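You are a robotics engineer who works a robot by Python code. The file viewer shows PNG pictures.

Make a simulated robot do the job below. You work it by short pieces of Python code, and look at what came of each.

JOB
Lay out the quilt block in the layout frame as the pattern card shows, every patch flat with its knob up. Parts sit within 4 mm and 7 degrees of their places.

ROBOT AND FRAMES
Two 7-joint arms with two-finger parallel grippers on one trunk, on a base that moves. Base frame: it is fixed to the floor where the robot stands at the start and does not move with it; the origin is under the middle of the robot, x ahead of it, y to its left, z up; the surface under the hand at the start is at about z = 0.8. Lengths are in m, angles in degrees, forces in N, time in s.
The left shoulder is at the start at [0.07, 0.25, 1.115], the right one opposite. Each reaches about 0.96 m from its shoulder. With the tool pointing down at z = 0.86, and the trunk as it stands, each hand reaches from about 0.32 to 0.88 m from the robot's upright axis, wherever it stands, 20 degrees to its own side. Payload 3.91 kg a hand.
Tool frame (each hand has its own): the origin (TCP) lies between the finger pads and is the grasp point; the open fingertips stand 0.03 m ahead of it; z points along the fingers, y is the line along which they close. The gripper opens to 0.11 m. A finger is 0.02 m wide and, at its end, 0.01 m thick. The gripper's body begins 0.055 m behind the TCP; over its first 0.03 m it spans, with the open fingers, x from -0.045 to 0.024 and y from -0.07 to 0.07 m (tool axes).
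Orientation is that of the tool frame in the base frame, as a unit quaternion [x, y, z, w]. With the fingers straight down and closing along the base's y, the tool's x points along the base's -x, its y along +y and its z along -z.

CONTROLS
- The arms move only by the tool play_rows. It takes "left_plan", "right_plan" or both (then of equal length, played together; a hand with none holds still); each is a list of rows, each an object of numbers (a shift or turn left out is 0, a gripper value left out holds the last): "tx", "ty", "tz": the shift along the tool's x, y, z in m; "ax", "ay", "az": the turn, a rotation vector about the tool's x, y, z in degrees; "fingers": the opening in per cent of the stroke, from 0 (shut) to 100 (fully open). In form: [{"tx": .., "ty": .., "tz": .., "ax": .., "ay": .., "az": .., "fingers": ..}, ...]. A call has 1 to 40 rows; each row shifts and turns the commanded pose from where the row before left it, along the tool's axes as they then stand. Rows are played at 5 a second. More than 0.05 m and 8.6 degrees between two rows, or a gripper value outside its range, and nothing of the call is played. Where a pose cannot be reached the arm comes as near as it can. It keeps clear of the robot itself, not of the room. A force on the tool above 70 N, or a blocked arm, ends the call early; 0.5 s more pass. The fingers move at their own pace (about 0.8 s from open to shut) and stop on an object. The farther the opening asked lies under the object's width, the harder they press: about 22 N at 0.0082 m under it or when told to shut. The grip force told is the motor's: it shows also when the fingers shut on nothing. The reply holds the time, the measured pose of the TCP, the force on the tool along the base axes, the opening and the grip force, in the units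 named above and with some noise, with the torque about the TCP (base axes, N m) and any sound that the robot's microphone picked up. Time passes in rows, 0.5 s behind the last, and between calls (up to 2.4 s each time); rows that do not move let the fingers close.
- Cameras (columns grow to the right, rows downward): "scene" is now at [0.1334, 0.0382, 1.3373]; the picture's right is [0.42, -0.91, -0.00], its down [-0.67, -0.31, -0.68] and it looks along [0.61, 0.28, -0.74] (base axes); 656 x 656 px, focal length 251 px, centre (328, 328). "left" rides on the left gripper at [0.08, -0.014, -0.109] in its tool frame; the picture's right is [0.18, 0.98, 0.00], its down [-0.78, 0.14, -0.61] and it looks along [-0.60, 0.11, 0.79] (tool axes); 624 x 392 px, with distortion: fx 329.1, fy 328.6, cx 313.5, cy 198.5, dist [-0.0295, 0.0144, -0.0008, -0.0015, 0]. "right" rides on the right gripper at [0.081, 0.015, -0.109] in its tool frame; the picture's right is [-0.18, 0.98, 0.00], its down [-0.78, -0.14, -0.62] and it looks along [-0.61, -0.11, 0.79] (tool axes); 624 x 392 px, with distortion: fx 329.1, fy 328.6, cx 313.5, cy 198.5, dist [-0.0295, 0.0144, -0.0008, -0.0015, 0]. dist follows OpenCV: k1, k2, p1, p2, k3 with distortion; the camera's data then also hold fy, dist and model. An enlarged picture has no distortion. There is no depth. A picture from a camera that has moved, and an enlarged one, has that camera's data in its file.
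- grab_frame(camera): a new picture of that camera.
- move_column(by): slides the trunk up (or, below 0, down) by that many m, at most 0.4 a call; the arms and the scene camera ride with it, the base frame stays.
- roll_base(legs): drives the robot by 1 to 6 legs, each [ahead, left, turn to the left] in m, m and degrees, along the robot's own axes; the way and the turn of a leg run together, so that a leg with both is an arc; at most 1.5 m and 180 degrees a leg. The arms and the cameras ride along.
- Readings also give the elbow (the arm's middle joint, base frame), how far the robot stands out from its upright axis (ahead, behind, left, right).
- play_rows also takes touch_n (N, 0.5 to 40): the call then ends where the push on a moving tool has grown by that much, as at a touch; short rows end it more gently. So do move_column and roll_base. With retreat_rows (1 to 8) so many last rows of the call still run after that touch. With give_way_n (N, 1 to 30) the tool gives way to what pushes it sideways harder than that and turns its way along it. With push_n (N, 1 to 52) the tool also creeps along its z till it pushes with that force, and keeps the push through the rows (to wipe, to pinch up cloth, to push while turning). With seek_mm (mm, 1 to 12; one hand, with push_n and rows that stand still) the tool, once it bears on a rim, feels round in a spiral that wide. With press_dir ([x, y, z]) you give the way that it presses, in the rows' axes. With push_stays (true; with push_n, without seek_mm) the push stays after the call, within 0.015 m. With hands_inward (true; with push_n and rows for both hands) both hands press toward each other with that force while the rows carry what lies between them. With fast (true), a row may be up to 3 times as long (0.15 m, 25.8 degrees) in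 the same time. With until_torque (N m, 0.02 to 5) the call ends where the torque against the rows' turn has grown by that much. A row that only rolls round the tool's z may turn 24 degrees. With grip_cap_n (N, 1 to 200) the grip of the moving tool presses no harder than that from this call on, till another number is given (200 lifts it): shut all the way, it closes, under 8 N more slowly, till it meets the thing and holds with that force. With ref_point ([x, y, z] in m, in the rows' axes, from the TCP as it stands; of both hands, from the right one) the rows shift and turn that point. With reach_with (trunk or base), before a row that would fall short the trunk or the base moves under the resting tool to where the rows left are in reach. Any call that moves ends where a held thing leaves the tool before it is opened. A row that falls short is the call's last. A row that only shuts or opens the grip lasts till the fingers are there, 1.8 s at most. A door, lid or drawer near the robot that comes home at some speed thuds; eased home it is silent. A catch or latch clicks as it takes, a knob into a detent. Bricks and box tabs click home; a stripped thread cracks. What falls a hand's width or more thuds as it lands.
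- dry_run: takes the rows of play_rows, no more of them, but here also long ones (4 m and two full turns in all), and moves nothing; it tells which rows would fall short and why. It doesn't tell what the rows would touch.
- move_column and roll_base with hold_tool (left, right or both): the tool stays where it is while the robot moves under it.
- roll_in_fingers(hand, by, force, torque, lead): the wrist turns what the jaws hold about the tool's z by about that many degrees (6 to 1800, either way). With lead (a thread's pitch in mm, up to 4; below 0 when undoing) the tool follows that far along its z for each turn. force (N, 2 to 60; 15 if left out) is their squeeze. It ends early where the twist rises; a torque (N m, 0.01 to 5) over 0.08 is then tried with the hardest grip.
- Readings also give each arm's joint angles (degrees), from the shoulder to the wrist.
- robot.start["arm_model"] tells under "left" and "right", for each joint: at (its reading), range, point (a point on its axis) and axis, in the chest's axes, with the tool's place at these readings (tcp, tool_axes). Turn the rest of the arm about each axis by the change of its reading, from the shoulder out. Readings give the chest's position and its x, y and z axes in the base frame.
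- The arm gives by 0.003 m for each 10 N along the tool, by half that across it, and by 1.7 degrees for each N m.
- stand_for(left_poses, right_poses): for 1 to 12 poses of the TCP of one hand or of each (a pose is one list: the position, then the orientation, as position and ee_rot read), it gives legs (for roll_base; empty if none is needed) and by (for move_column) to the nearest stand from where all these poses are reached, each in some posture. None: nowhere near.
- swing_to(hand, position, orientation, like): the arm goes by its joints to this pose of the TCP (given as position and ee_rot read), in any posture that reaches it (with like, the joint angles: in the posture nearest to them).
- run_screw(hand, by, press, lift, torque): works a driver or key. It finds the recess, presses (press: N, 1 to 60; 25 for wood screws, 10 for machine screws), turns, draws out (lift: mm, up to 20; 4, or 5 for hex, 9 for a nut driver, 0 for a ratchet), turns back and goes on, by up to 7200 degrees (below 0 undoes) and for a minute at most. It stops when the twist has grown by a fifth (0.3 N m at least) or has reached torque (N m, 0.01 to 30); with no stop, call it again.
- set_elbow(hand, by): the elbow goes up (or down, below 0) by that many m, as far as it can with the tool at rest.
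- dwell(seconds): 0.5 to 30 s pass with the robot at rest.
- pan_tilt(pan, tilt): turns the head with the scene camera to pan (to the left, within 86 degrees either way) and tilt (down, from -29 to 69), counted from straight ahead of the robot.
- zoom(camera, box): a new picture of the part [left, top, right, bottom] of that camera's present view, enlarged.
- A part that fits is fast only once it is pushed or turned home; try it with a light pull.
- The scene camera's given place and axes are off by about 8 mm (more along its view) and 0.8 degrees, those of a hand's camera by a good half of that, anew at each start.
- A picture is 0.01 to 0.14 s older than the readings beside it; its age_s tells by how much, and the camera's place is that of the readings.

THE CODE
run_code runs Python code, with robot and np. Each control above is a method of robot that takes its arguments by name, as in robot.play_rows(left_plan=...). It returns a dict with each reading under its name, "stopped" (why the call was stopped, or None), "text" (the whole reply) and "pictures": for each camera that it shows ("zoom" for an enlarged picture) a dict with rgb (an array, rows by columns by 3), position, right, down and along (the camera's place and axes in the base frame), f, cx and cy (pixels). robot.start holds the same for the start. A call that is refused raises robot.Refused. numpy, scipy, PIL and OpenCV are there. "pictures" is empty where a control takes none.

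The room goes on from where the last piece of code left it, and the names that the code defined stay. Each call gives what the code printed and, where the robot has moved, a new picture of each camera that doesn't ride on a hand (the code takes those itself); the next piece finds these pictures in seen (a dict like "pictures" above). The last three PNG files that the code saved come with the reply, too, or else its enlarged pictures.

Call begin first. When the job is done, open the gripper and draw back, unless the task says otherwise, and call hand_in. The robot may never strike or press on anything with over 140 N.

Request:
begin()

```text
The code runs in /workdir/runs/start0.
t: 0.0
left_position: [0.4256, 0.3544, 1.1492]
left_ee_rot: [0.0, 1.0, 0.001, 0.0]
left_force: [-0.7, -0.4, -1.1]
left_torque: [-0.03, -0.01, 0.0]
left_opening: 0.11
left_grasp_force: 0.0
left_joint angles: [110.4, 69.1, -75.3, 118.3, 114.1, -115.3, 55.6]
left_elbow: [0.2214, 0.6179, 1.1748]
right_position: [0.5746, -0.0302, 1.1193]
right_ee_rot: [-0.001, 1.0, -0.001, -0.002]
right_force: [0.6, -0.4, -0.1]
right_torque: [0.01, 0.02, 0.03]
right_opening: 0.11
right_grasp_force: 0.0
right_joint angles: [94.8, 16.7, -66.7, 88.3, -85.9, 114.7, -106.6]
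right_elbow: [0.4567, -0.3436, 1.1555]
trunk travel left (down, up): [-0.55, 0.39]
robot x, y, heading: [0.0016, -0.0005, -0.0]
stands out: [0.625, 0.29, 0.696, 0.426]
chest position: [0.0035, 0.0021, 1.1143]
chest axes: [[1.0, 0.0, -0.0037], [0.0, 1.0, -0.0013], [0.0037, 0.0013, 1.0]]
head pan, tilt: [24.9, 47.3]
at 0 s; pictures: scene
```

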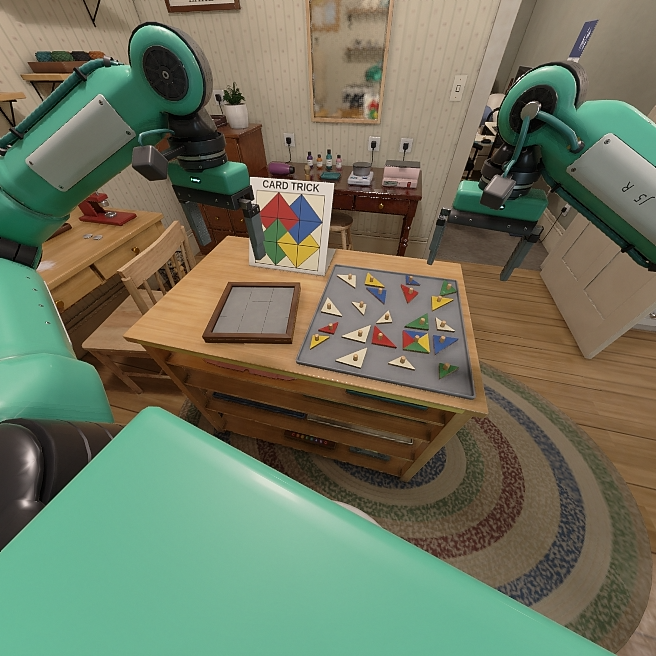

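```python
import cv2, json, time
from PIL import Image
def save(p,name):
    Image.fromarray(p['rgb'] if isinstance(p,dict) else p).save(name)
print(robot.start.keys())
print({k:v for k,v in robot.start['pictures']['scene'].items() if k!='rgb'})
z=robot.zoom(camera='scene',box=[235,170,345,280]); save(z['pictures']['zoom'],'a.png')
print({k:v for k,v in z['pictures']['zoom'].items() if k!='rgb'}, z['pictures']['zoom']['rgb'].shape)
z=robot.zoom(camera='scene',box=[295,240,485,430]); save(z['pictures']['zoom'],'b.png')
z=robot.zoom(camera='scene',box=[195,255,310,370]); save(z['pictures']['zoom'],'c.png')
print(robot.start['arm_model'])
```

```text
dict_keys(['stopped', 'text', 't', 'left_position', 'left_ee_rot', 'left_force', 'left_torque', 'left_opening', 'left_grasp_force', 'left_joint angles', 'left_elbow', 'right_position', 'right_ee_rot', 'right_force', 'right_torque', 'right_opening', 'right_grasp_force', 'right_joint angles', 'right_elbow', 'trunk travel left (down, up)', 'robot x, y, heading', 'stands out', 'chest position', 'chest axes', 'head pan, tilt', 'pictures', 'arm_model'])
{'position': array([0.1334, 0.0382, 1.3373]), 'right': array([ 4.211e-01, -9.070e-01, -4.000e-04]), 'down': array([-0.6688, -0.3103, -0.6756]), 'along': array([ 0.6126,  0.2848, -0.7373]), 'f': 251.4, 'cx': 328.0, 'cy': 328.0, 'age_s': 0.043}
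{'position': array([0.1334, 0.0382, 1.3373]), 'right': array([ 4.211e-01, -9.070e-01, -4.000e-04]), 'down': array([-0.6688, -0.3103, -0.6756]), 'along': array([ 0.6126,  0.2848, -0.7373]), 'f': 1499.4, 'cx': 554.6, 'cy': 942.3, 'age_s': 0.043} (656, 656, 3)
{'left': {'at': [110.39, 69.11, -75.31, 118.3, 114.08, -115.25, 55.56], 'range': [[-66.0, 170.0], [-23.0, 147.0], [-147.0, 147.0], [2.0, 144.0], [-164.0, 164.0], [-115.0, 115.0], [-172.0, 172.0]], 'point': [[0.0659, 0.1729, 0.0008], [0.0659, 0.2485, 0.0009], [0.1059, 0.3606, 0.0161], [0.2145, 0.6153, 0.0627], [0.2877, 0.54, 0.1209], [0.4156, 0.352, 0.2287], [0.4159, 0.3521, 0.1737]], 'axis': [[0.0, -1.0, -0.0013], [-0.3519, -0.0012, 0.936], [-0.3337, -0.9341, -0.1267], [0.5621, -0.0893, -0.8222], [-0.5081, 0.7471, -0.4285], [-0.8251, -0.5649, -0.0064], [-0.0065, -0.0018, 1.0]], 'slides': [False, False, False, False, False, False, False], 'tcp': [0.4168, 0.3524, 0.0387], 'tool_axes': [[-1.0, 0.0008, -0.0065], [0.0008, 1.0, 0.0018], [0.0065, 0.0018, -1.0]]}, 'right': {'at': [94.81, 16.71, -66.7, 88.27, -85.88, 114.68, -106.61], 'range': [[-66.0, 170.0], [-23.0, 147.0], [-147.0, 147.0], [2.0, 144.0], [-164.0, 164.0], [-115.0, 115.0], [-172.0, 172.0]], 'point': [[0.0659, -0.1759, 0.0003], [0.0659, -0.2515, 0.0002], [0.1804, -0.286, 0.0103], [0.4521, -0.349, 0.042], [0.5015, -0.2522, 0.0932], [0.5661, -0.0333, 0.1991], [0.5665, -0.0332, 0.1441]], 'axis': [[0.0, -1.0, -0.0013], [0.0876, 0.0013, -0.9962], [0.9541, -0.2877, 0.0835], [-0.1937, -0.38, 0.9045], [0.2571, 0.87, 0.4206], [-0.9582, 0.2859, -0.0056], [0.0063, 0.0017, -1.0]], 'slides': [False, False, False, False, False, False, False], 'tcp': [0.5674, -0.033, 0.0091], 'tool_axes': [[-1.0, 0.0001, -0.0063], [0.0, 1.0, 0.0017], [0.0063, 0.0017, -1.0]]}}
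at 0 s; pictures: a.png, b.png, c.png
```

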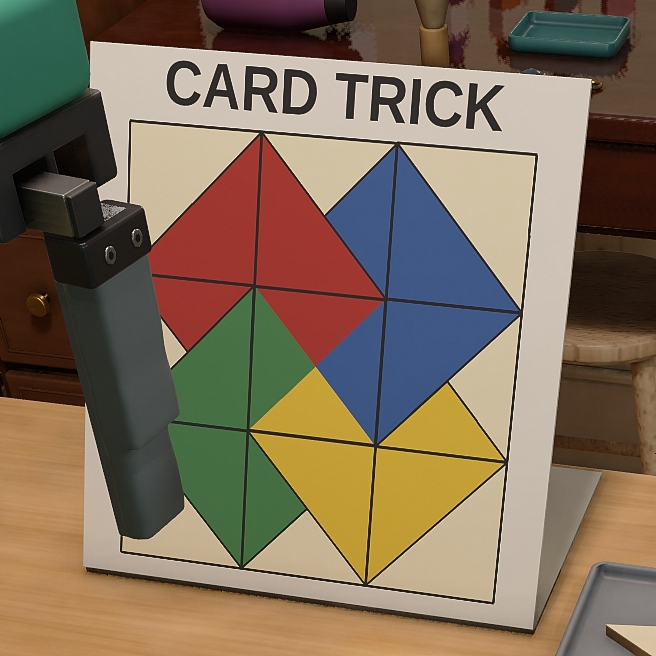

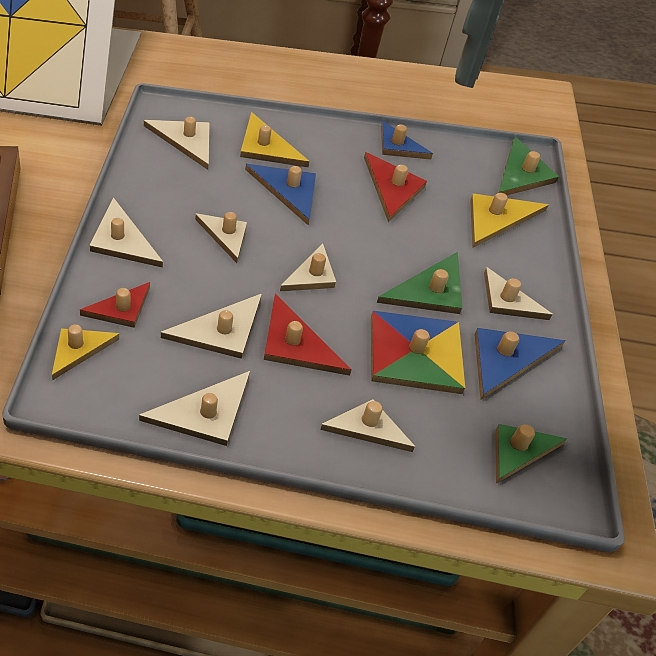

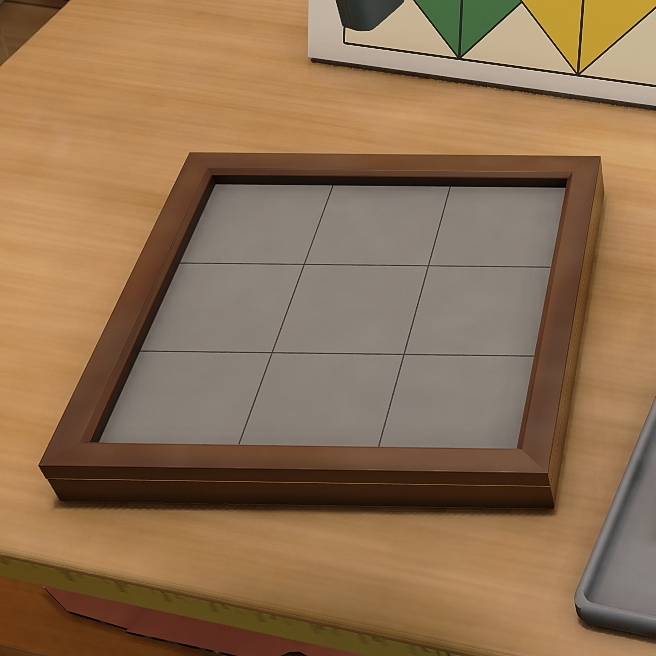

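```python
from scipy.spatial.transform import Rotation as Rot
def cam_axes(p): 
    return np.array([p['right'],p['down'],p['along']],float)
def project(p,P):
    P=np.asarray(P,float); A=cam_axes(p)
    c=(P-np.asarray(p['position']))@A.T
    x=c[...,0]/c[...,2]; y=c[...,1]/c[...,2]
    if p.get('dist') is not None:
        k1,k2,p1,p2,k3=p['dist']; r2=x*x+y*y
        rad=1+k1*r2+k2*r2*r2+k3*r2**3
        x,y=x*rad+2*p1*x*y+p2*(r2+2*x*x), y*rad+p1*(r2+2*y*y)+2*p2*x*y
    return np.stack([p['f']*x+p['cx'],p.get('fy',p['f'])*y+p['cy']],-1)
def ray(p,uv):
    uv=np.asarray(uv,float).reshape(-1,2)
    K=np.array([[p['f'],0,p['cx']],[0,p.get('fy',p['f']),p['cy']],[0,0,1]])
    n=cv2.undistortPoints(uv.reshape(-1,1,2),K,np.array(p['dist'],float) if p.get('dist') is not None else None).reshape(-1,2)
    d=np.c_[n,np.ones(len(n))]@cam_axes(p)
    return d/np.linalg.norm(d,axis=1,keepdims=True)
def back(p,uv,z):
    d=ray(p,uv); o=np.asarray(p['position'])
    t=(z-o[2])/d[:,2]
    return o+d*t[:,None]
def ortho(p,x0,x1,y0,y1,z,res=0.001):
    # image: up=+x, left=+y
    xs=np.arange(x1,x0,-res); ys=np.arange(y1,y0,-res)
    X,Y=np.meshgrid(xs,ys,indexing='ij')
    uv=project(p,np.stack([X,Y,np.full_like(X,z)],-1)).astype(np.float32)
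    return cv2.remap(p['rgb'],uv[...,0],uv[...,1],cv2.INTER_CUBIC)
z=robot.zoom(camera='scene',box=[180,170,500,490]); pz=z['pictures']['zoom']
o=ortho(pz,0.2,0.9,-0.2,0.7,0.8)
for x in np.arange(0.2,0.9,0.1):
    r=int(round((0.9-x)/0.001)); cv2.line(o,(0,r),(o.shape[1],r),(255,0,255),1); cv2.putText(o,'%.1f'%x,(2,r-2),0,0.5,(255,255,255),1)
for y in np.arange(-0.2,0.7,0.1):
    c=int(round((0.7-y)/0.001)); cv2.line(o,(c,0),(c,o.shape[0]),(255,0,255),1); cv2.putText(o,'%.1f'%y,(c+2,14),0,0.5,(255,255,255),1)
save(o,'a.png')
g=robot.grab_frame(camera='left'); save(g['pictures']['left'],'b.png'); print({k:v for k,v in g['pictures']['left'].items() if k!='rgb'})
g=robot.grab_frame(camera='right'); save(g['pictures']['right'],'c.png'); print(g['text'])
```

```text
{'position': array([0.344 , 0.3388, 1.2577]), 'right': array([-0.1762,  0.9843, -0.0011]), 'down': array([0.7769, 0.1398, 0.6138]), 'along': array([ 0.6045,  0.1072, -0.7894]), 'f': 329.1, 'cx': 313.5, 'cy': 198.5, 'fy': 328.6, 'dist': array([-0.0295,  0.0144, -0.0008, -0.0015,  0.    ]), 'model': 'radial', 'age_s': 0.02}
taken
at 0 s; pictures: a.png, b.png, c.png
```

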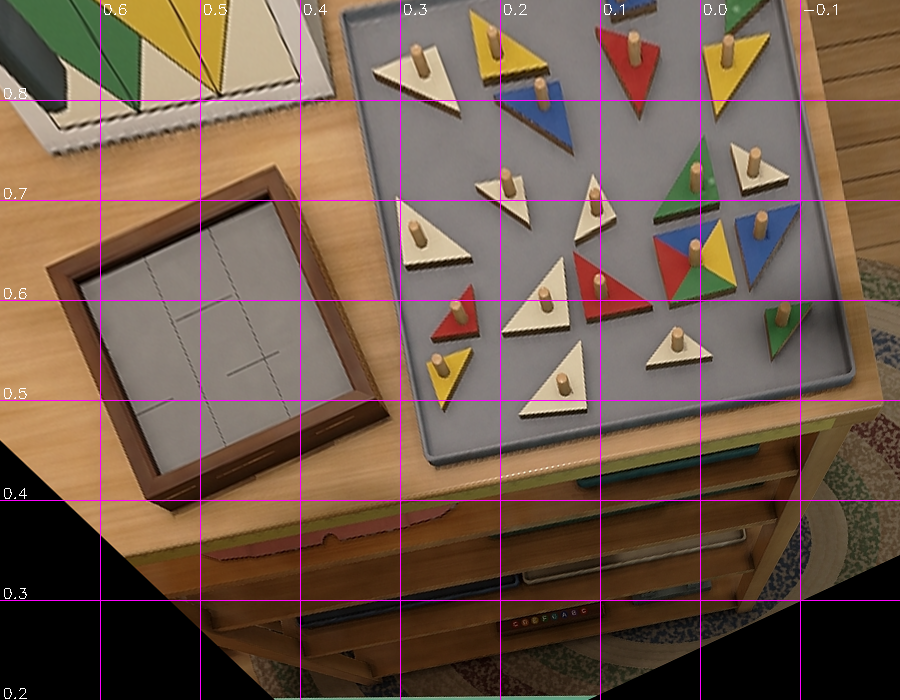

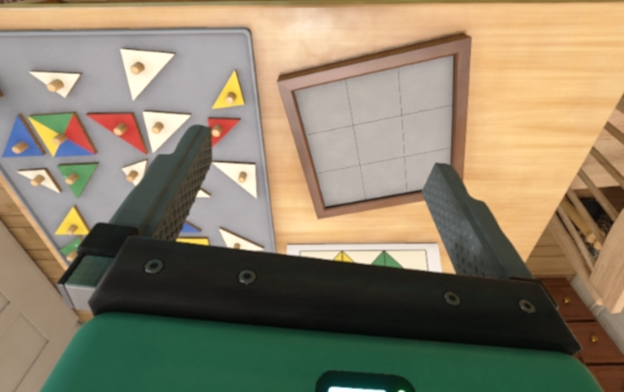

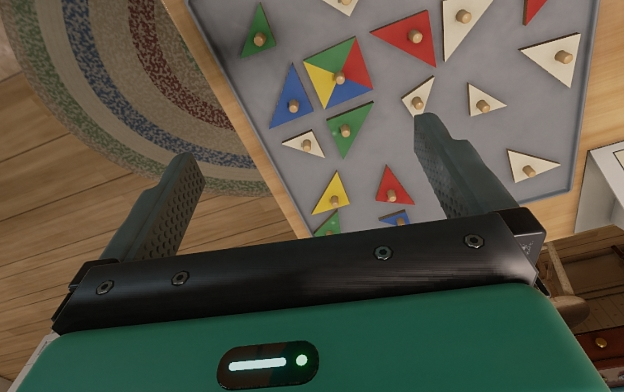

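```python
for i in range(4):
    t0=time.time(); r=robot.dwell(seconds=0.5); print(r['left_position'],r['left_ee_rot'],r['robot x, y, heading'],r['left_force'],time.time()-t0)
print(r['text'])
for i in range(3):
    t0=time.time(); g=robot.grab_frame(camera='left'); p=g['pictures']['left']; print(p['position'],p['along'],p['right'],time.time()-t0, g.keys())
z=robot.zoom(camera='left',box=[270,20,480,230]); pl=z['pictures']['zoom']; save(pl,'a.png'); print({k:v for k,v in pl.items() if k!='rgb'},pl['rgb'].shape)
z=robot.zoom(camera='left',box=[0,20,270,290]); pl2=z['pictures']['zoom']; save(pl2,'b.png')
import os; print(os.cpu_count())
```

```text
[0.4256, 0.3541, 1.1491] [0.001, 1.0, 0.0, -0.001] [0.0016, -0.0005, -0.0] [0.6, 0.3, 0.2] 0.7974765300750732
[0.4257, 0.3545, 1.1491] [0.001, 1.0, 0.0, -0.001] [0.0016, -0.0005, -0.0] [0.8, -0.1, -0.9] 0.5941736698150635
[0.4257, 0.3546, 1.1491] [0.001, 1.0, 0.0, -0.001] [0.0016, -0.0005, -0.0] [0.6, 0.2, 0.8] 0.9088318347930908
[0.4257, 0.3546, 1.1491] [0.001, 1.0, 0.0, -0.001] [0.0016, -0.0005, -0.0] [-0.5, 0.3, -0.4] 0.5982654094696045
t: 2.0
left_position: [0.4257, 0.3546, 1.1491]
left_ee_rot: [0.001, 1.0, 0.0, -0.001]
left_force: [-0.5, 0.3, -0.4]
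left_mean force: [-0.17, -0.01, 0.17]
left_torque: [0.01, -0.02, 0.03]
left_opening: 0.11
left_grasp_force: 0.0
left_joint angles: [110.3, 69.1, -75.3, 118.3, 114.1, -115.2, 55.5]
left_elbow: [0.2214, 0.6179, 1.1748]
right_position: [0.5747, -0.03, 1.1194]
right_ee_rot: [-0.001, 1.0, -0.001, -0.002]
right_force: [-0.4, 0.7, -0.9]
right_mean force: [0.41, 0.11, -0.15]
right_torque: [-0.02, 0.02, 0.02]
right_opening: 0.11
right_grasp_force: 0.0
right_joint angles: [94.8, 16.6, -66.7, 88.2, -85.8, 114.7, -106.6]
right_elbow: [0.4572, -0.3446, 1.1546]
trunk travel left (down, up): [-0.55, 0.39]
robot x, y, heading: [0.0016, -0.0005, -0.0]
stands out: [0.626, 0.29, 0.696, 0.425]
chest position: [0.0035, 0.0021, 1.1143]
chest axes: [[1.0, 0.0, -0.0037], [0.0, 1.0, -0.0013], [0.0037, 0.0013, 1.0]]
head pan, tilt: [24.9, 47.3]
[0.3442 0.3391 1.2576] [ 0.6037  0.1064 -0.7901] [-0.1761  0.9844 -0.0019] 1.852379322052002 dict_keys(['stopped', 'text', 'taken', 'pictures'])
[0.3442 0.3391 1.2576] [ 0.6037  0.1064 -0.7901] [-0.1761  0.9844 -0.0019] 1.5287806987762451 dict_keys(['stopped', 'text', 'taken', 'pictures'])
[0.3442 0.3391 1.2576] [ 0.6037  0.1064 -0.7901] [-0.1761  0.9844 -0.0019] 1.849064588546753 dict_keys(['stopped', 'text', 'taken', 'pictures'])
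{'position': array([0.3442, 0.3391, 1.2576]), 'right': array([-0.1761,  0.9844, -0.0019]), 'down': array([0.7776, 0.1403, 0.6129]), 'along': array([ 0.6037,  0.1064, -0.7901]), 'f': 600.7, 'cx': 197.6, 'cy': 330.1, 'age_s': 0.032} (388, 624, 3)
2
at 2 s; pictures: scene, a.png, b.png
```

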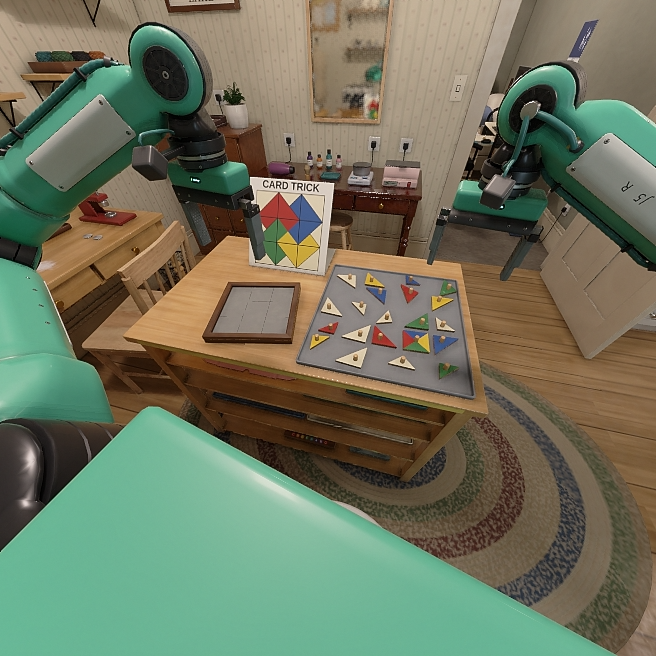

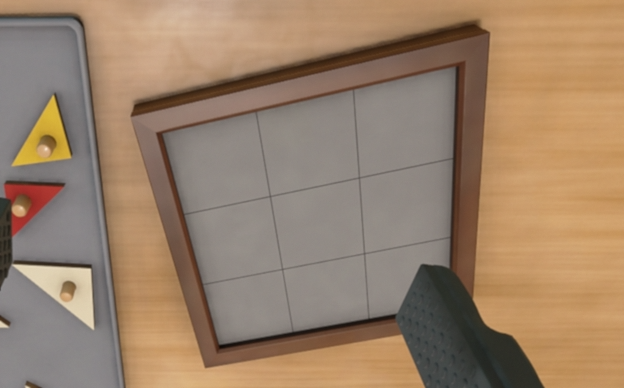

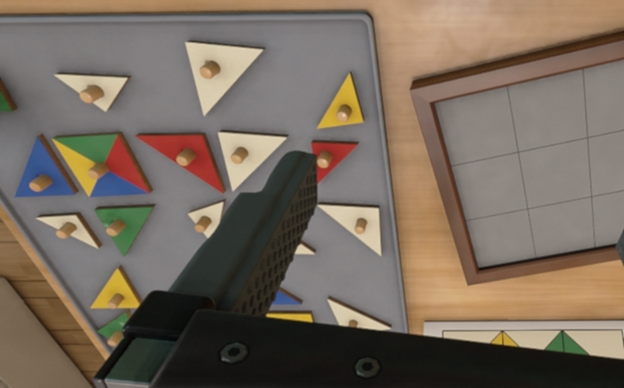

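```python
def tri(obs):
    A=np.zeros((3,3)); b=np.zeros(3)
    for p,uv in obs:
        d=ray(p,uv)[0]; M=np.eye(3)-np.outer(d,d); A+=M; b+=M@np.asarray(p['position'])
    return np.linalg.solve(A,b)
z=robot.zoom(camera='scene',box=[195,255,310,370]); ps=z['pictures']['zoom']
pairs={'g_farL':((303,264),(365,253)),'g_farR':((429,265),(283,269)),'g_nearL':((273,352),(359,178)),'g_nearR':((405,354),(271,196)),
'top_nearL':((39,465),(489,32)),'top_nearR':((549,474),(131,116)),'top_farR':((600,156),(205,367))}
for k,(a,b) in pairs.items(): print(k,tri([(ps,a),(pl,b)]).round(4))
AM=robot.start['arm_model']
def fk(q,hand='left'):
    m=AM[hand]; R=np.eye(3); t=np.zeros(3); pts=[]; axs=[]
    for i in range(7):
        a=np.array(m['axis'][i]); a=a/np.linalg.norm(a); p=np.array(m['point'][i])
        pts.append(R@p+t); axs.append(R@a)
        Ri=Rot.from_rotvec(a*np.radians(q[i]-m['at'][i])).as_matrix()
        t=R@(p-Ri@p)+t; R=R@Ri
    return R@np.array(m['tcp'])+t, R@np.array(m['tool_axes']).T, np.array(pts), np.array(axs)
print(fk(np.zeros(7)))
def Rdown(yaw):
    # yaw=0: start orientation; camera sits at base direction yaw+180
    return Rot.from_euler('z',yaw,degrees=True).as_matrix()@np.diag([-1.,1,-1])
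def quat(R): return Rot.from_matrix(R).as_quat().tolist()
poses=[[0.91,-0.04,0.86]+quat(Rdown(0)),[0.91,0.07,0.86]+quat(Rdown(0)),[0.58,-0.08,0.86]+quat(Rdown(0)),[0.62,0.59,0.86]+quat(Rdown(0)),[0.47,0.53,0.86]+quat(Rdown(0)),[0.5,0.14,0.86]+quat(Rdown(0))]
print(robot.stand_for(left_poses=poses)['text'])
```

```text
g_farL [0.586  0.5342 0.792 ]
g_farR [0.6126 0.4655 0.7959]
g_nearL [0.5199 0.5046 0.7926]
g_nearR [0.5463 0.437  0.7959]
top_nearL [0.3998 0.5528 0.8017]
top_nearR [0.496  0.3165 0.8109]
top_farR [0.7239 0.4149 0.8132]
(array([ 0.06951979,  0.24987839, -0.95918643]), array([[-1.00001436e+00,  2.77040163e-05,  3.76219482e-03],
       [ 2.11618629e-05,  1.00000100e+00,  1.37546847e-03],
       [-3.76360434e-03,  1.37035390e-03, -1.00001472e+00]]), array([[ 6.59000000e-02,  1.72900000e-01,  8.00000000e-04],
       [ 6.59016122e-02,  2.48500003e-01,  8.97680741e-04],
       [ 6.63671100e-02,  2.48705335e-01, -1.19090615e-01],
       [ 8.74405963e-02,  2.49094373e-01, -3.99078770e-01],
       [ 6.79107166e-02,  2.49236752e-01, -5.17544518e-01],
       [ 6.88158215e-02,  2.49606918e-01, -7.69183732e-01],
       [ 6.89894345e-02,  2.49635688e-01, -8.24184359e-01]]), array([[ 0.00000000e+00, -9.99999155e-01, -1.29999890e-03],
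       [ 9.99993004e-01,  1.19379278e-05,  3.74050111e-03],
       [-3.78173362e-03, -1.35582068e-03,  9.99991930e-01],
       [-7.59825065e-05, -9.99999098e-01, -1.34101683e-03],
       [-3.73699377e-03, -1.33438315e-03,  9.99992127e-01],
       [ 2.54090466e-05, -9.99999026e-01, -1.39538157e-03],
       [-3.76210925e-03, -1.37543719e-03,  9.99991977e-01]]))
legs: [[0.15, -0.075, 0.0], [0.0, 0.0, -30.0]]
by: -0.3
at 2 s; pictures: scene, 018_zoom.png
```

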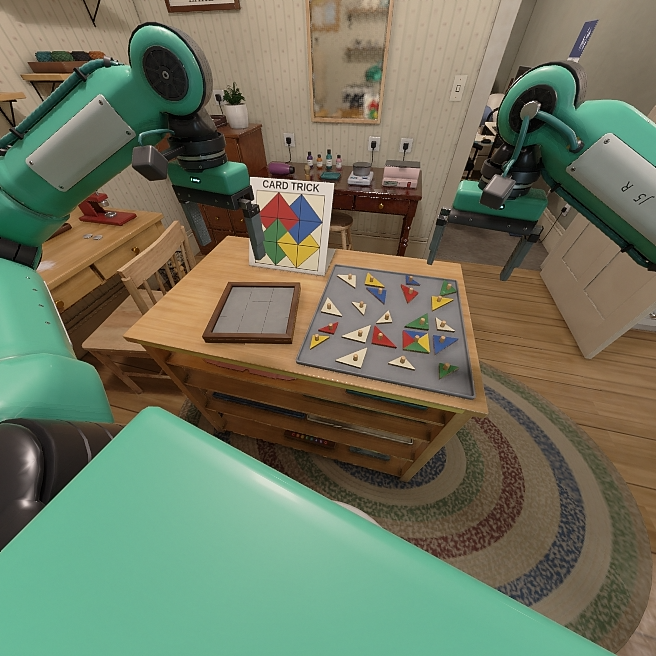

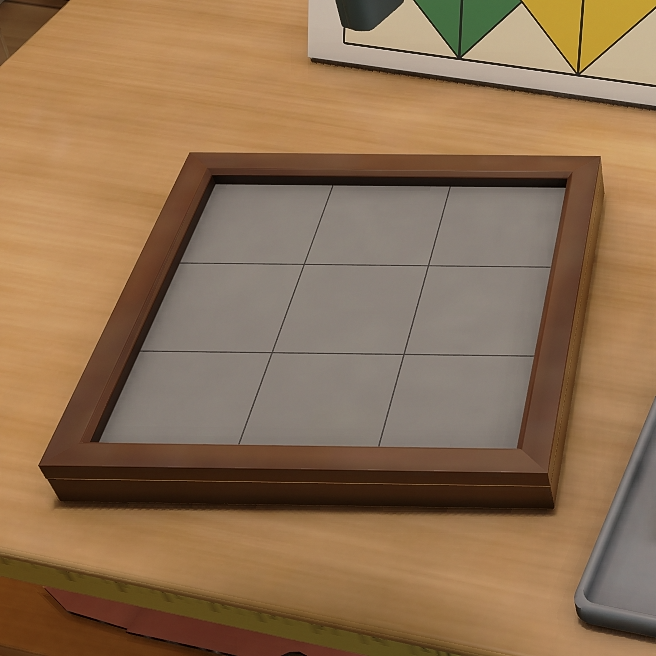

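```python
S={'r':r}
def upd(r):
    if 'left_position' in r: S['r']=r
    return r
def pose(hand='left',r=None):
    r=r or S['r']; return np.array(r[hand+'_position'],float), Rot.from_quat(r[hand+'_ee_rot']).as_matrix()
def yaw_of(R): return np.degrees(np.arctan2(-R[1,0],-R[0,0]))
def rows_between(p0,R0,p1,R1,step=0.04,astep=8.0,rv=None,ease=True,nmin=1):
    if rv is None: rv=Rot.from_matrix(R1@R0.T).as_rotvec()
    n=max(nmin,int(np.ceil(np.linalg.norm(p1-p0)/step)),int(np.ceil(np.degrees(np.linalg.norm(rv))/astep)))
    s=np.linspace(0,1,n+1)
    if ease and n>=3:
        w=np.ones(n+2); w[0]=w[-1]=0.35; w[1]=w[-2]=0.75
        w=np.r_[w[:2],np.ones(n-1),w[-2:]]; s=np.r_[0,np.cumsum(w)/w.sum()]
    rows=[]; Rp=R0; pp=p0
    for si in s[1:]:
        Rn=Rot.from_rotvec(rv*si).as_matrix()@R0; pn=p0+(p1-p0)*si
        d=Rp.T@(pn-pp); a=np.degrees(Rot.from_matrix(Rp.T@Rn).as_rotvec())
        rows.append(dict(tx=float(d[0]),ty=float(d[1]),tz=float(d[2]),ax=float(a[0]),ay=float(a[1]),az=float(a[2])))
        Rp,pp=Rn,pn
    return rows
def play(rows,hand='left',**kw):
    for i in range(0,len(rows),40):
        r=upd(robot.play_rows(**{hand+'_plan':rows[i:i+40]},**kw))
        if r['stopped']: print('STOPPED:',r['stopped']); break
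    return r
def goto(p,R=None,hand='left',step=0.04,astep=8.0,fingers=None,rv=None,**kw):
    p0,R0=pose(hand); R=R0 if R is None else R; p=np.asarray(p,float)
    rows=rows_between(p0,R0,p,R,step,astep,rv)
    if fingers is not None: rows[0]['fingers']=float(fingers)
    r=play(rows,hand,**kw)
    p1,R1=pose(hand); e=p1-p; ea=np.degrees(Rot.from_matrix(R1@R.T).as_rotvec())
    if not kw.get('touch_n') and (np.linalg.norm(e)>0.003 or np.linalg.norm(ea)>1.0): print('goto err',(e*1000).round(1),ea.round(2),r[hand+'_joint angles'])
    return r
def st(hand='left'):
    r=S['r']; p,R=pose(hand); print(hand,'p',p,'yaw %.1f'%yaw_of(R),'tilt',R[:2,2].round(4),'q',r[hand+'_joint angles'],'open',r[hand+'_opening'],'gf',r[hand+'_grasp_force'],'F',r[hand+'_force'],'chest',r['chest position'])
def grab(cam='left'): return robot.grab_frame(camera=cam)['pictures'][cam]
def zoom(box,cam='left'): return robot.zoom(camera=cam,box=[float(b) for b in box])['pictures']['zoom']
p0,R0=pose()
rows=rows_between(p0,R0,np.array([0.43,0.35,1.08]),Rdown(-100))
print(robot.dry_run(left_plan=rows)['text'])
rows=rows_between(p0,R0,np.array([0.43,0.35,1.08]),Rdown(100))
print(robot.dry_run(left_plan=rows)['text'])
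```

```text
every row is in reach
every row is in reach
at 2 s; pictures: scene
```

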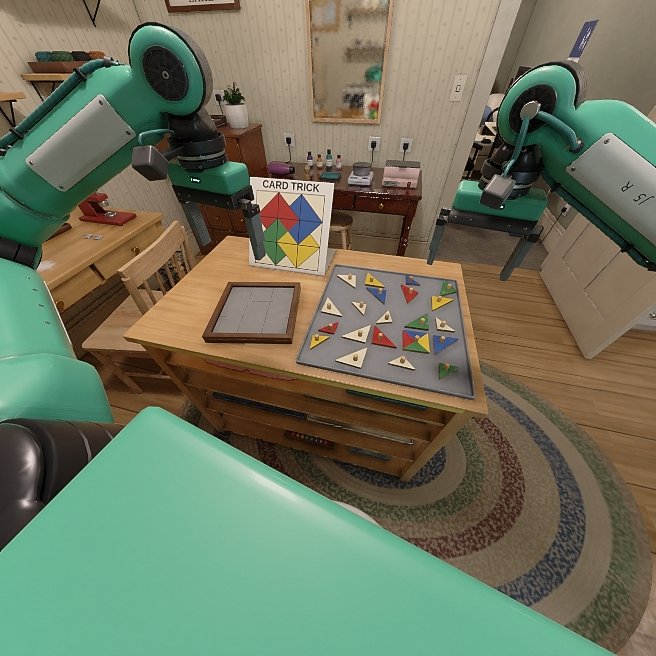

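```python
t0=time.time()
r=goto([0.36,0.33,1.08],Rdown(-100)); st(); print(time.time()-t0)
pA=grab(); save(pA,'a.png')
z=zoom([235,170,345,280],'scene'); save(z,'b.png')
```

```text
left p [0.3598 0.3311 1.0806] yaw -99.7 tilt [ 0.0008 -0.0072] q [97.3, 75.4, -66.8, 134.8, 113.5, -109.3, -35.8] open 0.11 gf 0.0 F [0.3, -0.3, -0.1] chest [0.0048, 0.0017, 1.1166]
3.2906370162963867
at 6 s; pictures: scene, a.png, b.png
```

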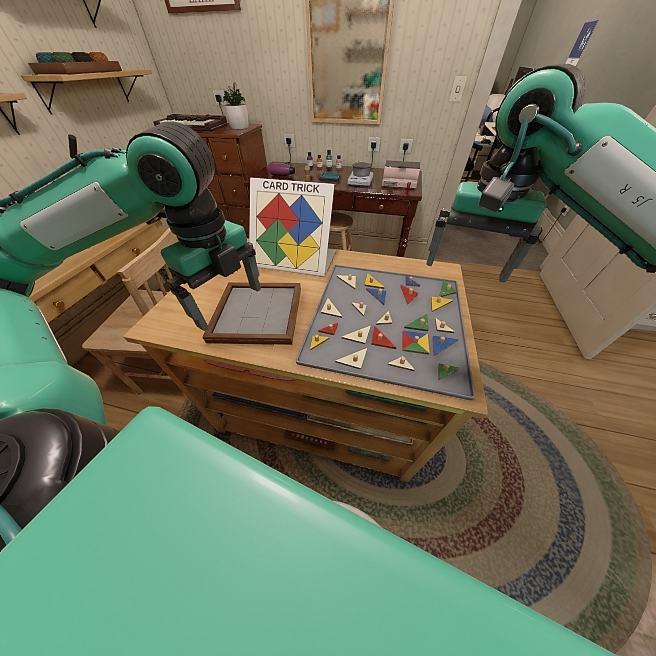

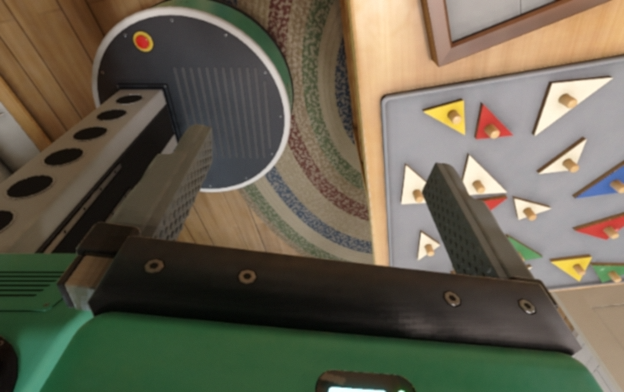

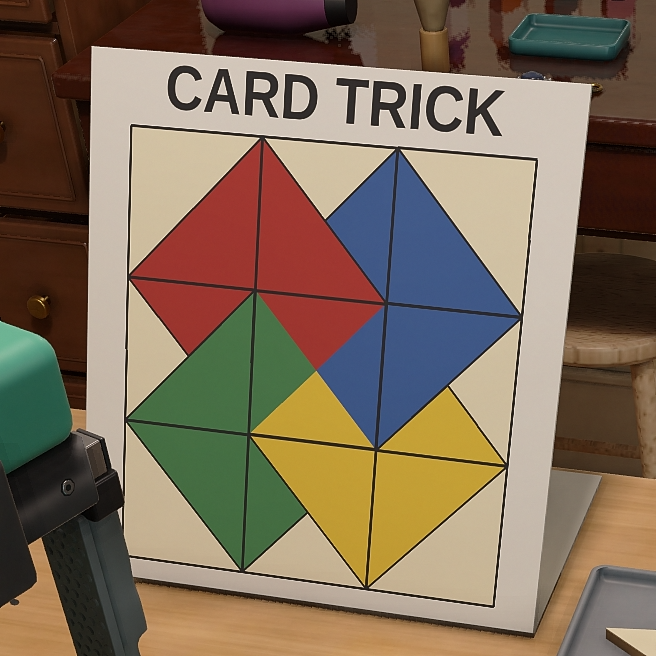

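```python
r=upd(robot.pan_tilt(pan=-70,tilt=35)); p=grab('scene'); save(p,'a.png')
r=upd(robot.pan_tilt(pan=75,tilt=35)); p=grab('scene'); save(p,'b.png')
r=upd(robot.pan_tilt(pan=30,tilt=47))
print(back(pA,[[290,110],[215,190],[95,70]],0.25).round(3))
print(back(pA,[[345,5],[372,255]],0.78).round(3))
```

```text
[[ 0.293  0.009  0.25 ]
 [ 0.016 -0.294  0.25 ]
 [-0.248  0.122  0.25 ]]
[[ 0.393  0.357  0.78 ]
 [ 0.471 -0.041  0.78 ]]
at 12 s; pictures: scene, a.png, b.png
```

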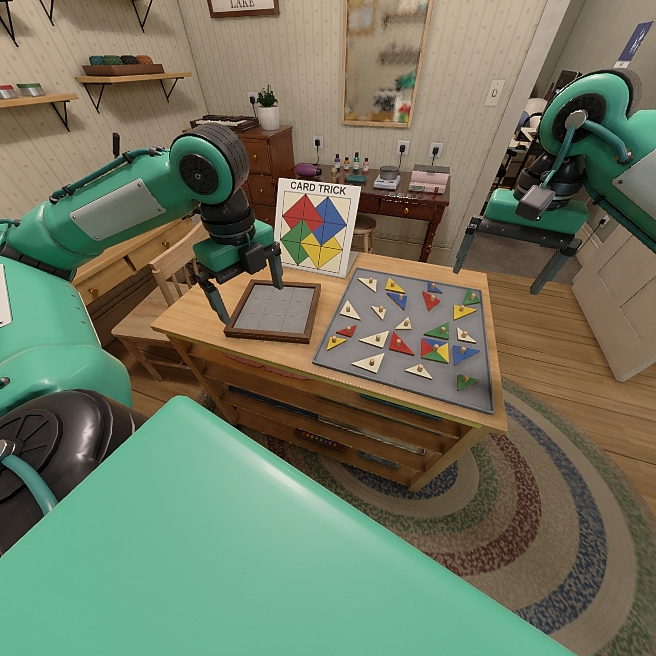

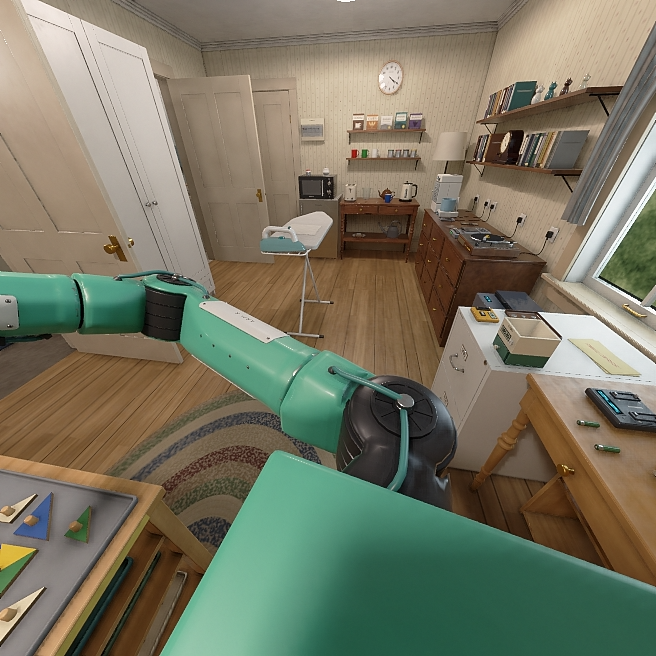

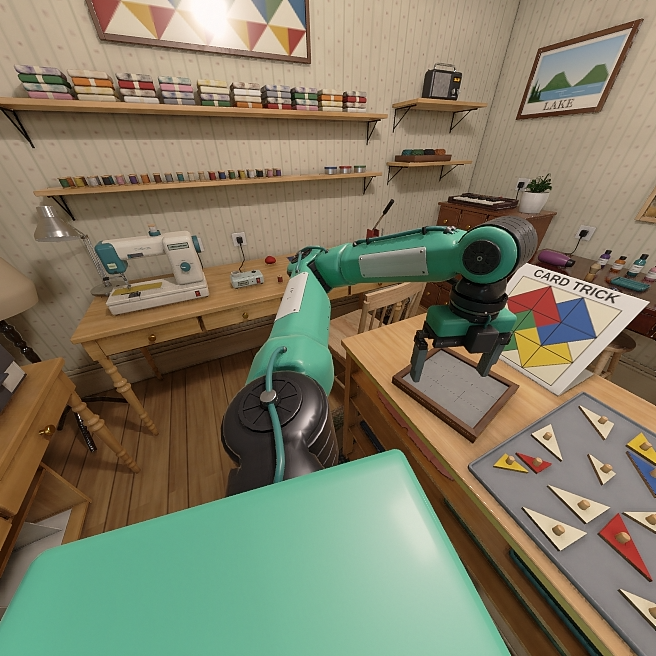

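```python
r=goto([0.52,-0.33,1.10],Rdown(0),hand='right'); st('right'); print(r['right_elbow'],r['stands out'])
r=goto([0.46,0.40,1.05],Rdown(0)); st()
r=upd(robot.roll_base(legs=[[0.08,-0.07,0],[0,0,-15]])); print(r['text'])
r=upd(robot.pan_tilt(pan=40,tilt=50))
```

```text
right p [ 0.5197 -0.3304  1.1011] yaw 0.1 tilt [0.002 0.002] q [108.6, 60.8, -86.2, 108.1, -74.9, 105.6, -130.3] open 0.11 gf 0.1 F [-0.1, -0.9, 0.4] chest [0.0046, -0.0001, 1.1161]
[0.2703, -0.5894, 1.1895] [0.573, 0.29, 0.708, 0.664]
goto err [-1.2 -0.7 -2.7] [-0.34  0.34  0.34] [92.9, 75.6, -73.9, 118.3, 100.1, -106.1, 44.6]
left p [0.4588 0.3993 1.0473] yaw 0.3 tilt [-0.006 -0.006] q [92.9, 75.6, -73.9, 118.3, 100.1, -106.1, 44.6] open 0.11 gf 0.1 F [1.3, -0.3, -0.1] chest [0.0033, 0.0002, 1.1213]
t: 21.1
left_position: [0.6281, 0.1972, 1.0485]
left_ee_rot: [0.128, 0.992, -0.002, -0.003]
left_force: [0.3, 0.0, -0.1]
left_torque: [0.01, 0.0, 0.0]
left_opening: 0.11
left_grasp_force: 0.0
left_joint angles: [92.9, 75.5, -73.9, 118.2, 100.1, -106.2, 44.5]
left_elbow: [0.423, 0.4909, 1.1334]
right_position: [0.4984, -0.5255, 1.1002]
right_ee_rot: [0.13, 0.991, 0.002, 0.002]
right_force: [-0.1, 0.0, 0.3]
right_torque: [0.01, 0.01, -0.02]
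right_opening: 0.11
right_grasp_force: 0.1
right_joint angles: [108.9, 61.0, -87.2, 108.4, -75.0, 104.8, -130.4]
right_elbow: [0.1891, -0.7099, 1.1926]
trunk travel left (down, up): [-0.556, 0.384]
robot x, y, heading: [0.0817, -0.0694, -15.0]
stands out: [0.574, 0.29, 0.71, 0.664]
chest position: [0.0854, -0.0711, 1.1204]
chest axes: [[0.966, -0.2584, -0.0032], [0.2584, 0.966, -0.0008], [0.0033, -0.0001, 1.0]]
head pan, tilt: [30.0, 46.9]
at 22 s; pictures: scene
```

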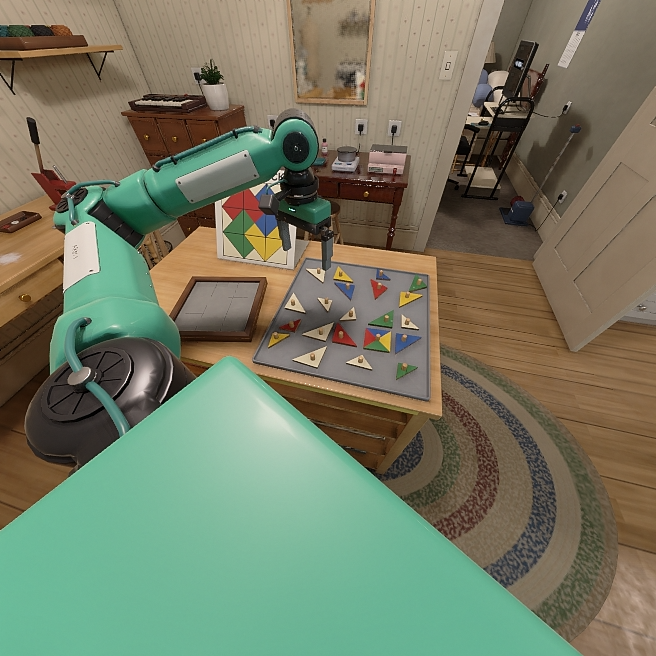

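```python
def yaw_now():
    p,R=pose(); y=yaw_of(R); ref=S['r']['left_joint angles'][6]-50
    return y+360*np.round((ref-y)/360)
def goy(p,yaw,**kw):
    """tool straight down, yaw unwrapped"""
    p0,R0=pose(); y0=yaw_now(); p=np.asarray(p,float)
    Rs=Rdown(y0)
    n=max(1,int(np.ceil(np.linalg.norm(p-p0)/kw.get('step',0.04))),int(np.ceil(abs(yaw-y0)/kw.get('astep',8.0))))
    s=np.linspace(0,1,n+1)
    if n>=3:
        w=np.r_[0.35,0.75,np.ones(n-1),0.75,0.35]; s=np.r_[0,np.cumsum(w)/w.sum()]
    e0=Rot.from_matrix(R0@Rs.T).as_rotvec()
    rows=[];Rp=R0;pp=p0
    for si in s[1:]:
        Rn=Rot.from_rotvec(e0*(1-si)).as_matrix()@Rdown(y0+(yaw-y0)*si); pn=p0+(p-p0)*si
        d=Rp.T@(pn-pp); a=np.degrees(Rot.from_matrix(Rp.T@Rn).as_rotvec())
        rows.append(dict(tx=float(d[0]),ty=float(d[1]),tz=float(d[2]),ax=float(a[0]),ay=float(a[1]),az=float(a[2]))); Rp,pp=Rn,pn
    if kw.get('fingers') is not None: rows[0]['fingers']=float(kw['fingers'])
    if kw.get('dry'): return robot.dry_run(left_plan=rows[:40])['text']
    rows+= [{}]*kw.get('hold',0)
    r=play(rows,**{k:v for k,v in kw.items() if k in('touch_n','grip_cap_n')})
    p1,R1=pose(); e=p1-p; ea=np.degrees(Rot.from_matrix(R1@Rdown(yaw).T).as_rotvec())
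    if not kw.get('touch_n') and (np.linalg.norm(e)>0.004 or np.linalg.norm(ea)>1.2): print('goy err',(e*1000).round(1),ea.round(2),r['left_joint angles'])
    return r
def dirv(a): return np.array([np.cos(np.radians(a)),np.sin(np.radians(a)),0])
FC=np.array([0.566,0.485,0.795])
cal=[]
def shot():
    r=upd(robot.dwell(seconds=0.5)); p=grab(); p['tp'],p['tR']=pose(); p['q']=r['left_joint angles']; p['open']=r['left_opening']; return p
for yaw,h in [(23,0.15),(80,0.14),(-35,0.14)]:
    r=goy(FC+[0,0,h]-0.045*dirv(yaw),yaw); st(); cal.append(shot())
for i,n in enumerate('abc'): save(cal[i],n+'.png')
```

```text
left p [0.5241 0.4662 0.9454] yaw 23.1 tilt [0. 0.] q [85.1, 115.4, -84.1, 116.3, 92.6, -90.2, 39.1] open 0.11 gf 0.1 F [0.2, 0.0, 0.8] chest [0.0839, -0.0711, 1.1182]
left p [0.5585 0.4402 0.9337] yaw 79.8 tilt [-0.0051  0.0061] q [81.3, 109.3, -82.3, 115.0, 92.2, -88.5, 100.6] open 0.11 gf 0.0 F [-0.3, 0.7, 0.4] chest [0.0834, -0.0708, 1.1159]
left p [0.5294 0.5124 0.9361] yaw -34.5 tilt [ 0.0034 -0.0094] q [84.7, 116.0, -86.2, 109.5, 92.3, -87.9, -26.1] open 0.11 gf 0.1 F [-0.1, -0.2, 0.8] chest [0.0843, -0.0714, 1.1211]
at 34 s; pictures: scene, a.png, b.png, c.png
```

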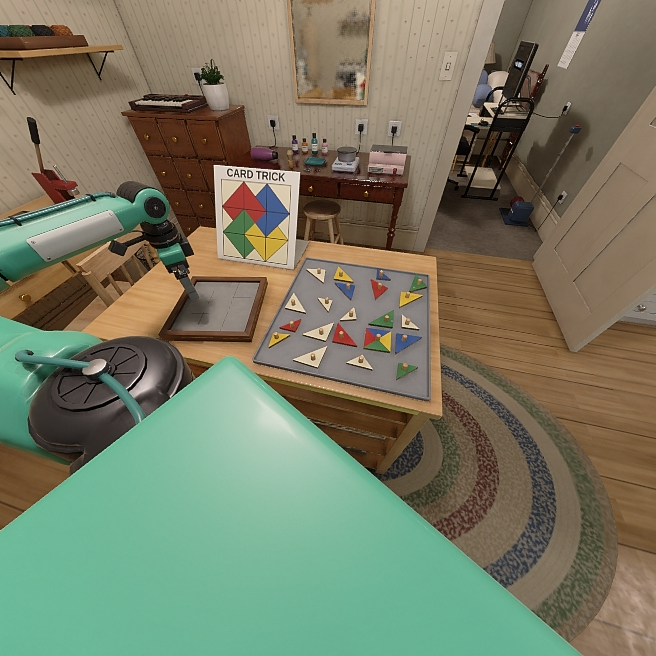

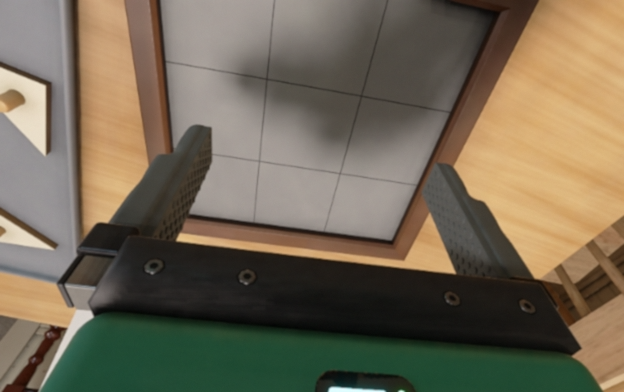

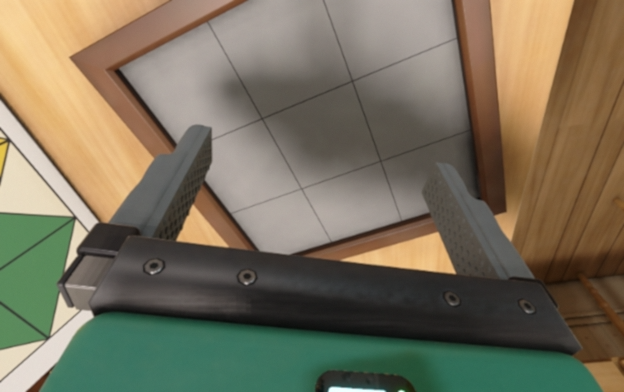

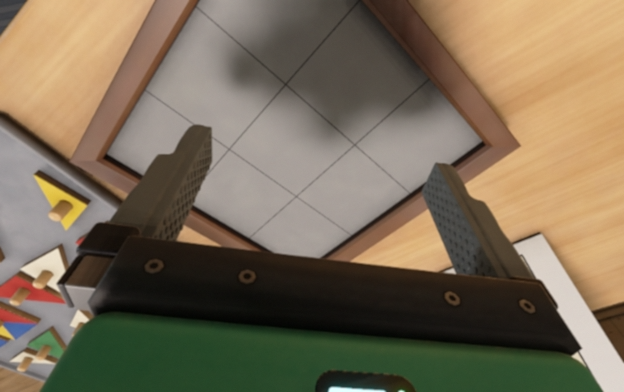

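```python
for yaw,h,b in [(-90,0.14,0.045),(-150,0.14,0.04),(-150,0.08,0.01),(-90,0.075,0.01),(-20,0.075,0.01),(45,0.075,0.01),(100,0.075,0.01),(23,0.21,0.08)]:
    r=goy(FC+[0,0,h]-b*dirv(yaw),yaw); st(); cal.append(shot())
# leaned views
for yaw,ax,ang,h,b in [(23,'y',22,0.14,0.0),(23,'x',18,0.14,0.04),(23,'x',-18,0.14,0.04)]:
    R=Rdown(yaw)@Rot.from_euler(ax,ang,degrees=True).as_matrix()
    look=R@np.array([-0.40,0.07,0.91]); cam=FC-look/abs(look[2])*(0.11+h)
    p=cam-R@np.array([0.08,-0.014,-0.109]); print(p)
    r=goto(p,R); st(); cal.append(shot())
r=goy(FC+[-0.04,0,0.16],23)
def mont(ims,nc,scale=1):
    ims=[i['rgb'] if isinstance(i,dict) else i for i in ims]
    if scale!=1: ims=[cv2.resize(i,None,fx=scale,fy=scale,interpolation=cv2.INTER_AREA if scale<1 else cv2.INTER_CUBIC) for i in ims]
    h=max(i.shape[0] for i in ims); w=max(i.shape[1] for i in ims); nr=-(-len(ims)//nc)
    M=np.zeros((nr*h,nc*w,3),np.uint8)
    for k,i in enumerate(ims): M[k//nc*h:k//nc*h+i.shape[0],k%nc*w:k%nc*w+i.shape[1]]=i
    return M
save(mont(cal[3:],3,0.6),'a.png')
```

```text
left p [0.5662 0.5299 0.9346] yaw -89.8 tilt [0.0014 0.0014] q [82.5, 110.8, -84.2, 102.4, 92.2, -88.1, -83.2] open 0.11 gf 0.1 F [0.2, -0.3, -0.3] chest [0.0834, -0.0706, 1.1187]
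left p [0.6001 0.5037 0.9348] yaw -150.1 tilt [-0.0019 -0.0005] q [80.5, 105.7, -81.6, 101.1, 92.3, -88.7, -139.5] open 0.11 gf 0.1 F [0.2, 0.5, -0.3] chest [0.0831, -0.0715, 1.1155]
left p [0.574  0.4906 0.8746] yaw -149.9 tilt [0. 0.] q [76.7, 108.2, -88.3, 106.3, 90.8, -78.3, -136.9] open 0.11 gf 0.0 F [-0.8, 0.4, 0.3] chest [0.0831, -0.0715, 1.1155]
left p [0.5653 0.4949 0.8698] yaw -90.2 tilt [ 0.0014 -0.0014] q [76.9, 109.3, -89.3, 106.7, 90.7, -77.4, -77.9] open 0.11 gf 0.0 F [0.6, 0.2, 0.8] chest [0.0836, -0.0709, 1.1142]
left p [0.5576 0.4886 0.8697] yaw -20.0 tilt [-0.0016  0.0023] q [76.7, 110.3, -89.2, 108.7, 90.5, -77.4, -6.8] open 0.11 gf 0.2 F [0.4, -0.2, 0.5] chest [0.0836, -0.0715, 1.1139]
left p [0.5582 0.479  0.8695] yaw 45.3 tilt [0.0003 0.0045] q [77.2, 109.9, -89.7, 109.9, 89.8, -77.4, 60.4] open 0.11 gf 0.0 F [-0.3, 0.5, 0.7] chest [0.0836, -0.0714, 1.1151]
left p [0.5662 0.4741 0.87  ] yaw 100.1 tilt [ 0.0015 -0.0013] q [75.6, 108.6, -87.9, 109.2, 90.6, -77.4, 115.7] open 0.11 gf 0.0 F [0.1, -0.9, -0.3] chest [0.0837, -0.071, 1.1138]
goy err [2.2 2.8 2.1] [-0.2  -0.16 -0.16] [83.4, 119.2, -73.0, 120.2, 98.6, -97.6, 39.8]
left p [0.4946 0.4565 1.0071] yaw 22.8 tilt [ 0.0028 -0.0035] q [83.4, 119.2, -73.0, 120.2, 98.6, -97.6, 39.8] open 0.11 gf 0.1 F [-1.0, -0.1, 0.5] chest [0.0825, -0.0712, 1.1164]
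[0.59115964 0.49175453 0.91396843]
left p [0.5913 0.4902 0.9117] yaw 23.3 tilt [-0.3426 -0.1467] q [75.3, 97.5, -81.2, 90.0, 103.0, -103.0, 31.4] open 0.11 gf 0.2 F [0.5, -0.4, -0.7] chest [0.0843, -0.0718, 1.1158]
[0.52019805 0.50914222 0.9370086 ]
left p [0.5199 0.508  0.9368] yaw 22.9 tilt [ 0.1216 -0.2818] q [83.0, 120.8, -86.5, 105.8, 109.5, -79.6, 20.8] open 0.11 gf 0.0 F [0.3, 0.3, -0.6] chest [0.0828, -0.0701, 1.1136]
[0.5524498  0.41837048 0.94566108]
left p [0.5532 0.4197 0.9457] yaw 22.9 tilt [-0.1181  0.2845] q [69.8, 103.0, -71.2, 120.5, 83.0, -101.6, 55.3] open 0.11 gf 0.1 F [-0.6, -0.7, -0.7] chest [0.084, -0.0714, 1.1144]
Traceback (most recent call last):
  File "code10", line 10, in <module>
    r=goy(FC+[-0.04,0,0.16],23)
  File "code9", line 22, in goy
    r=play(rows,**{k:v for k,v in kw.items() if k in('touch_n','grip_cap_n')})
  File "code5", line 25, in play
    r=upd(robot.play_rows(**{hand+'_plan':rows[i:i+40]},**kw))
          ~~~~~~~~~~~~~~~^^^^^^^^^^^^^^^^^^^^^^^^^^^^^^^^^^^^
Refused: row 1 steps farther than a row can; nothing moved
at 64 s; pictures: scene
```

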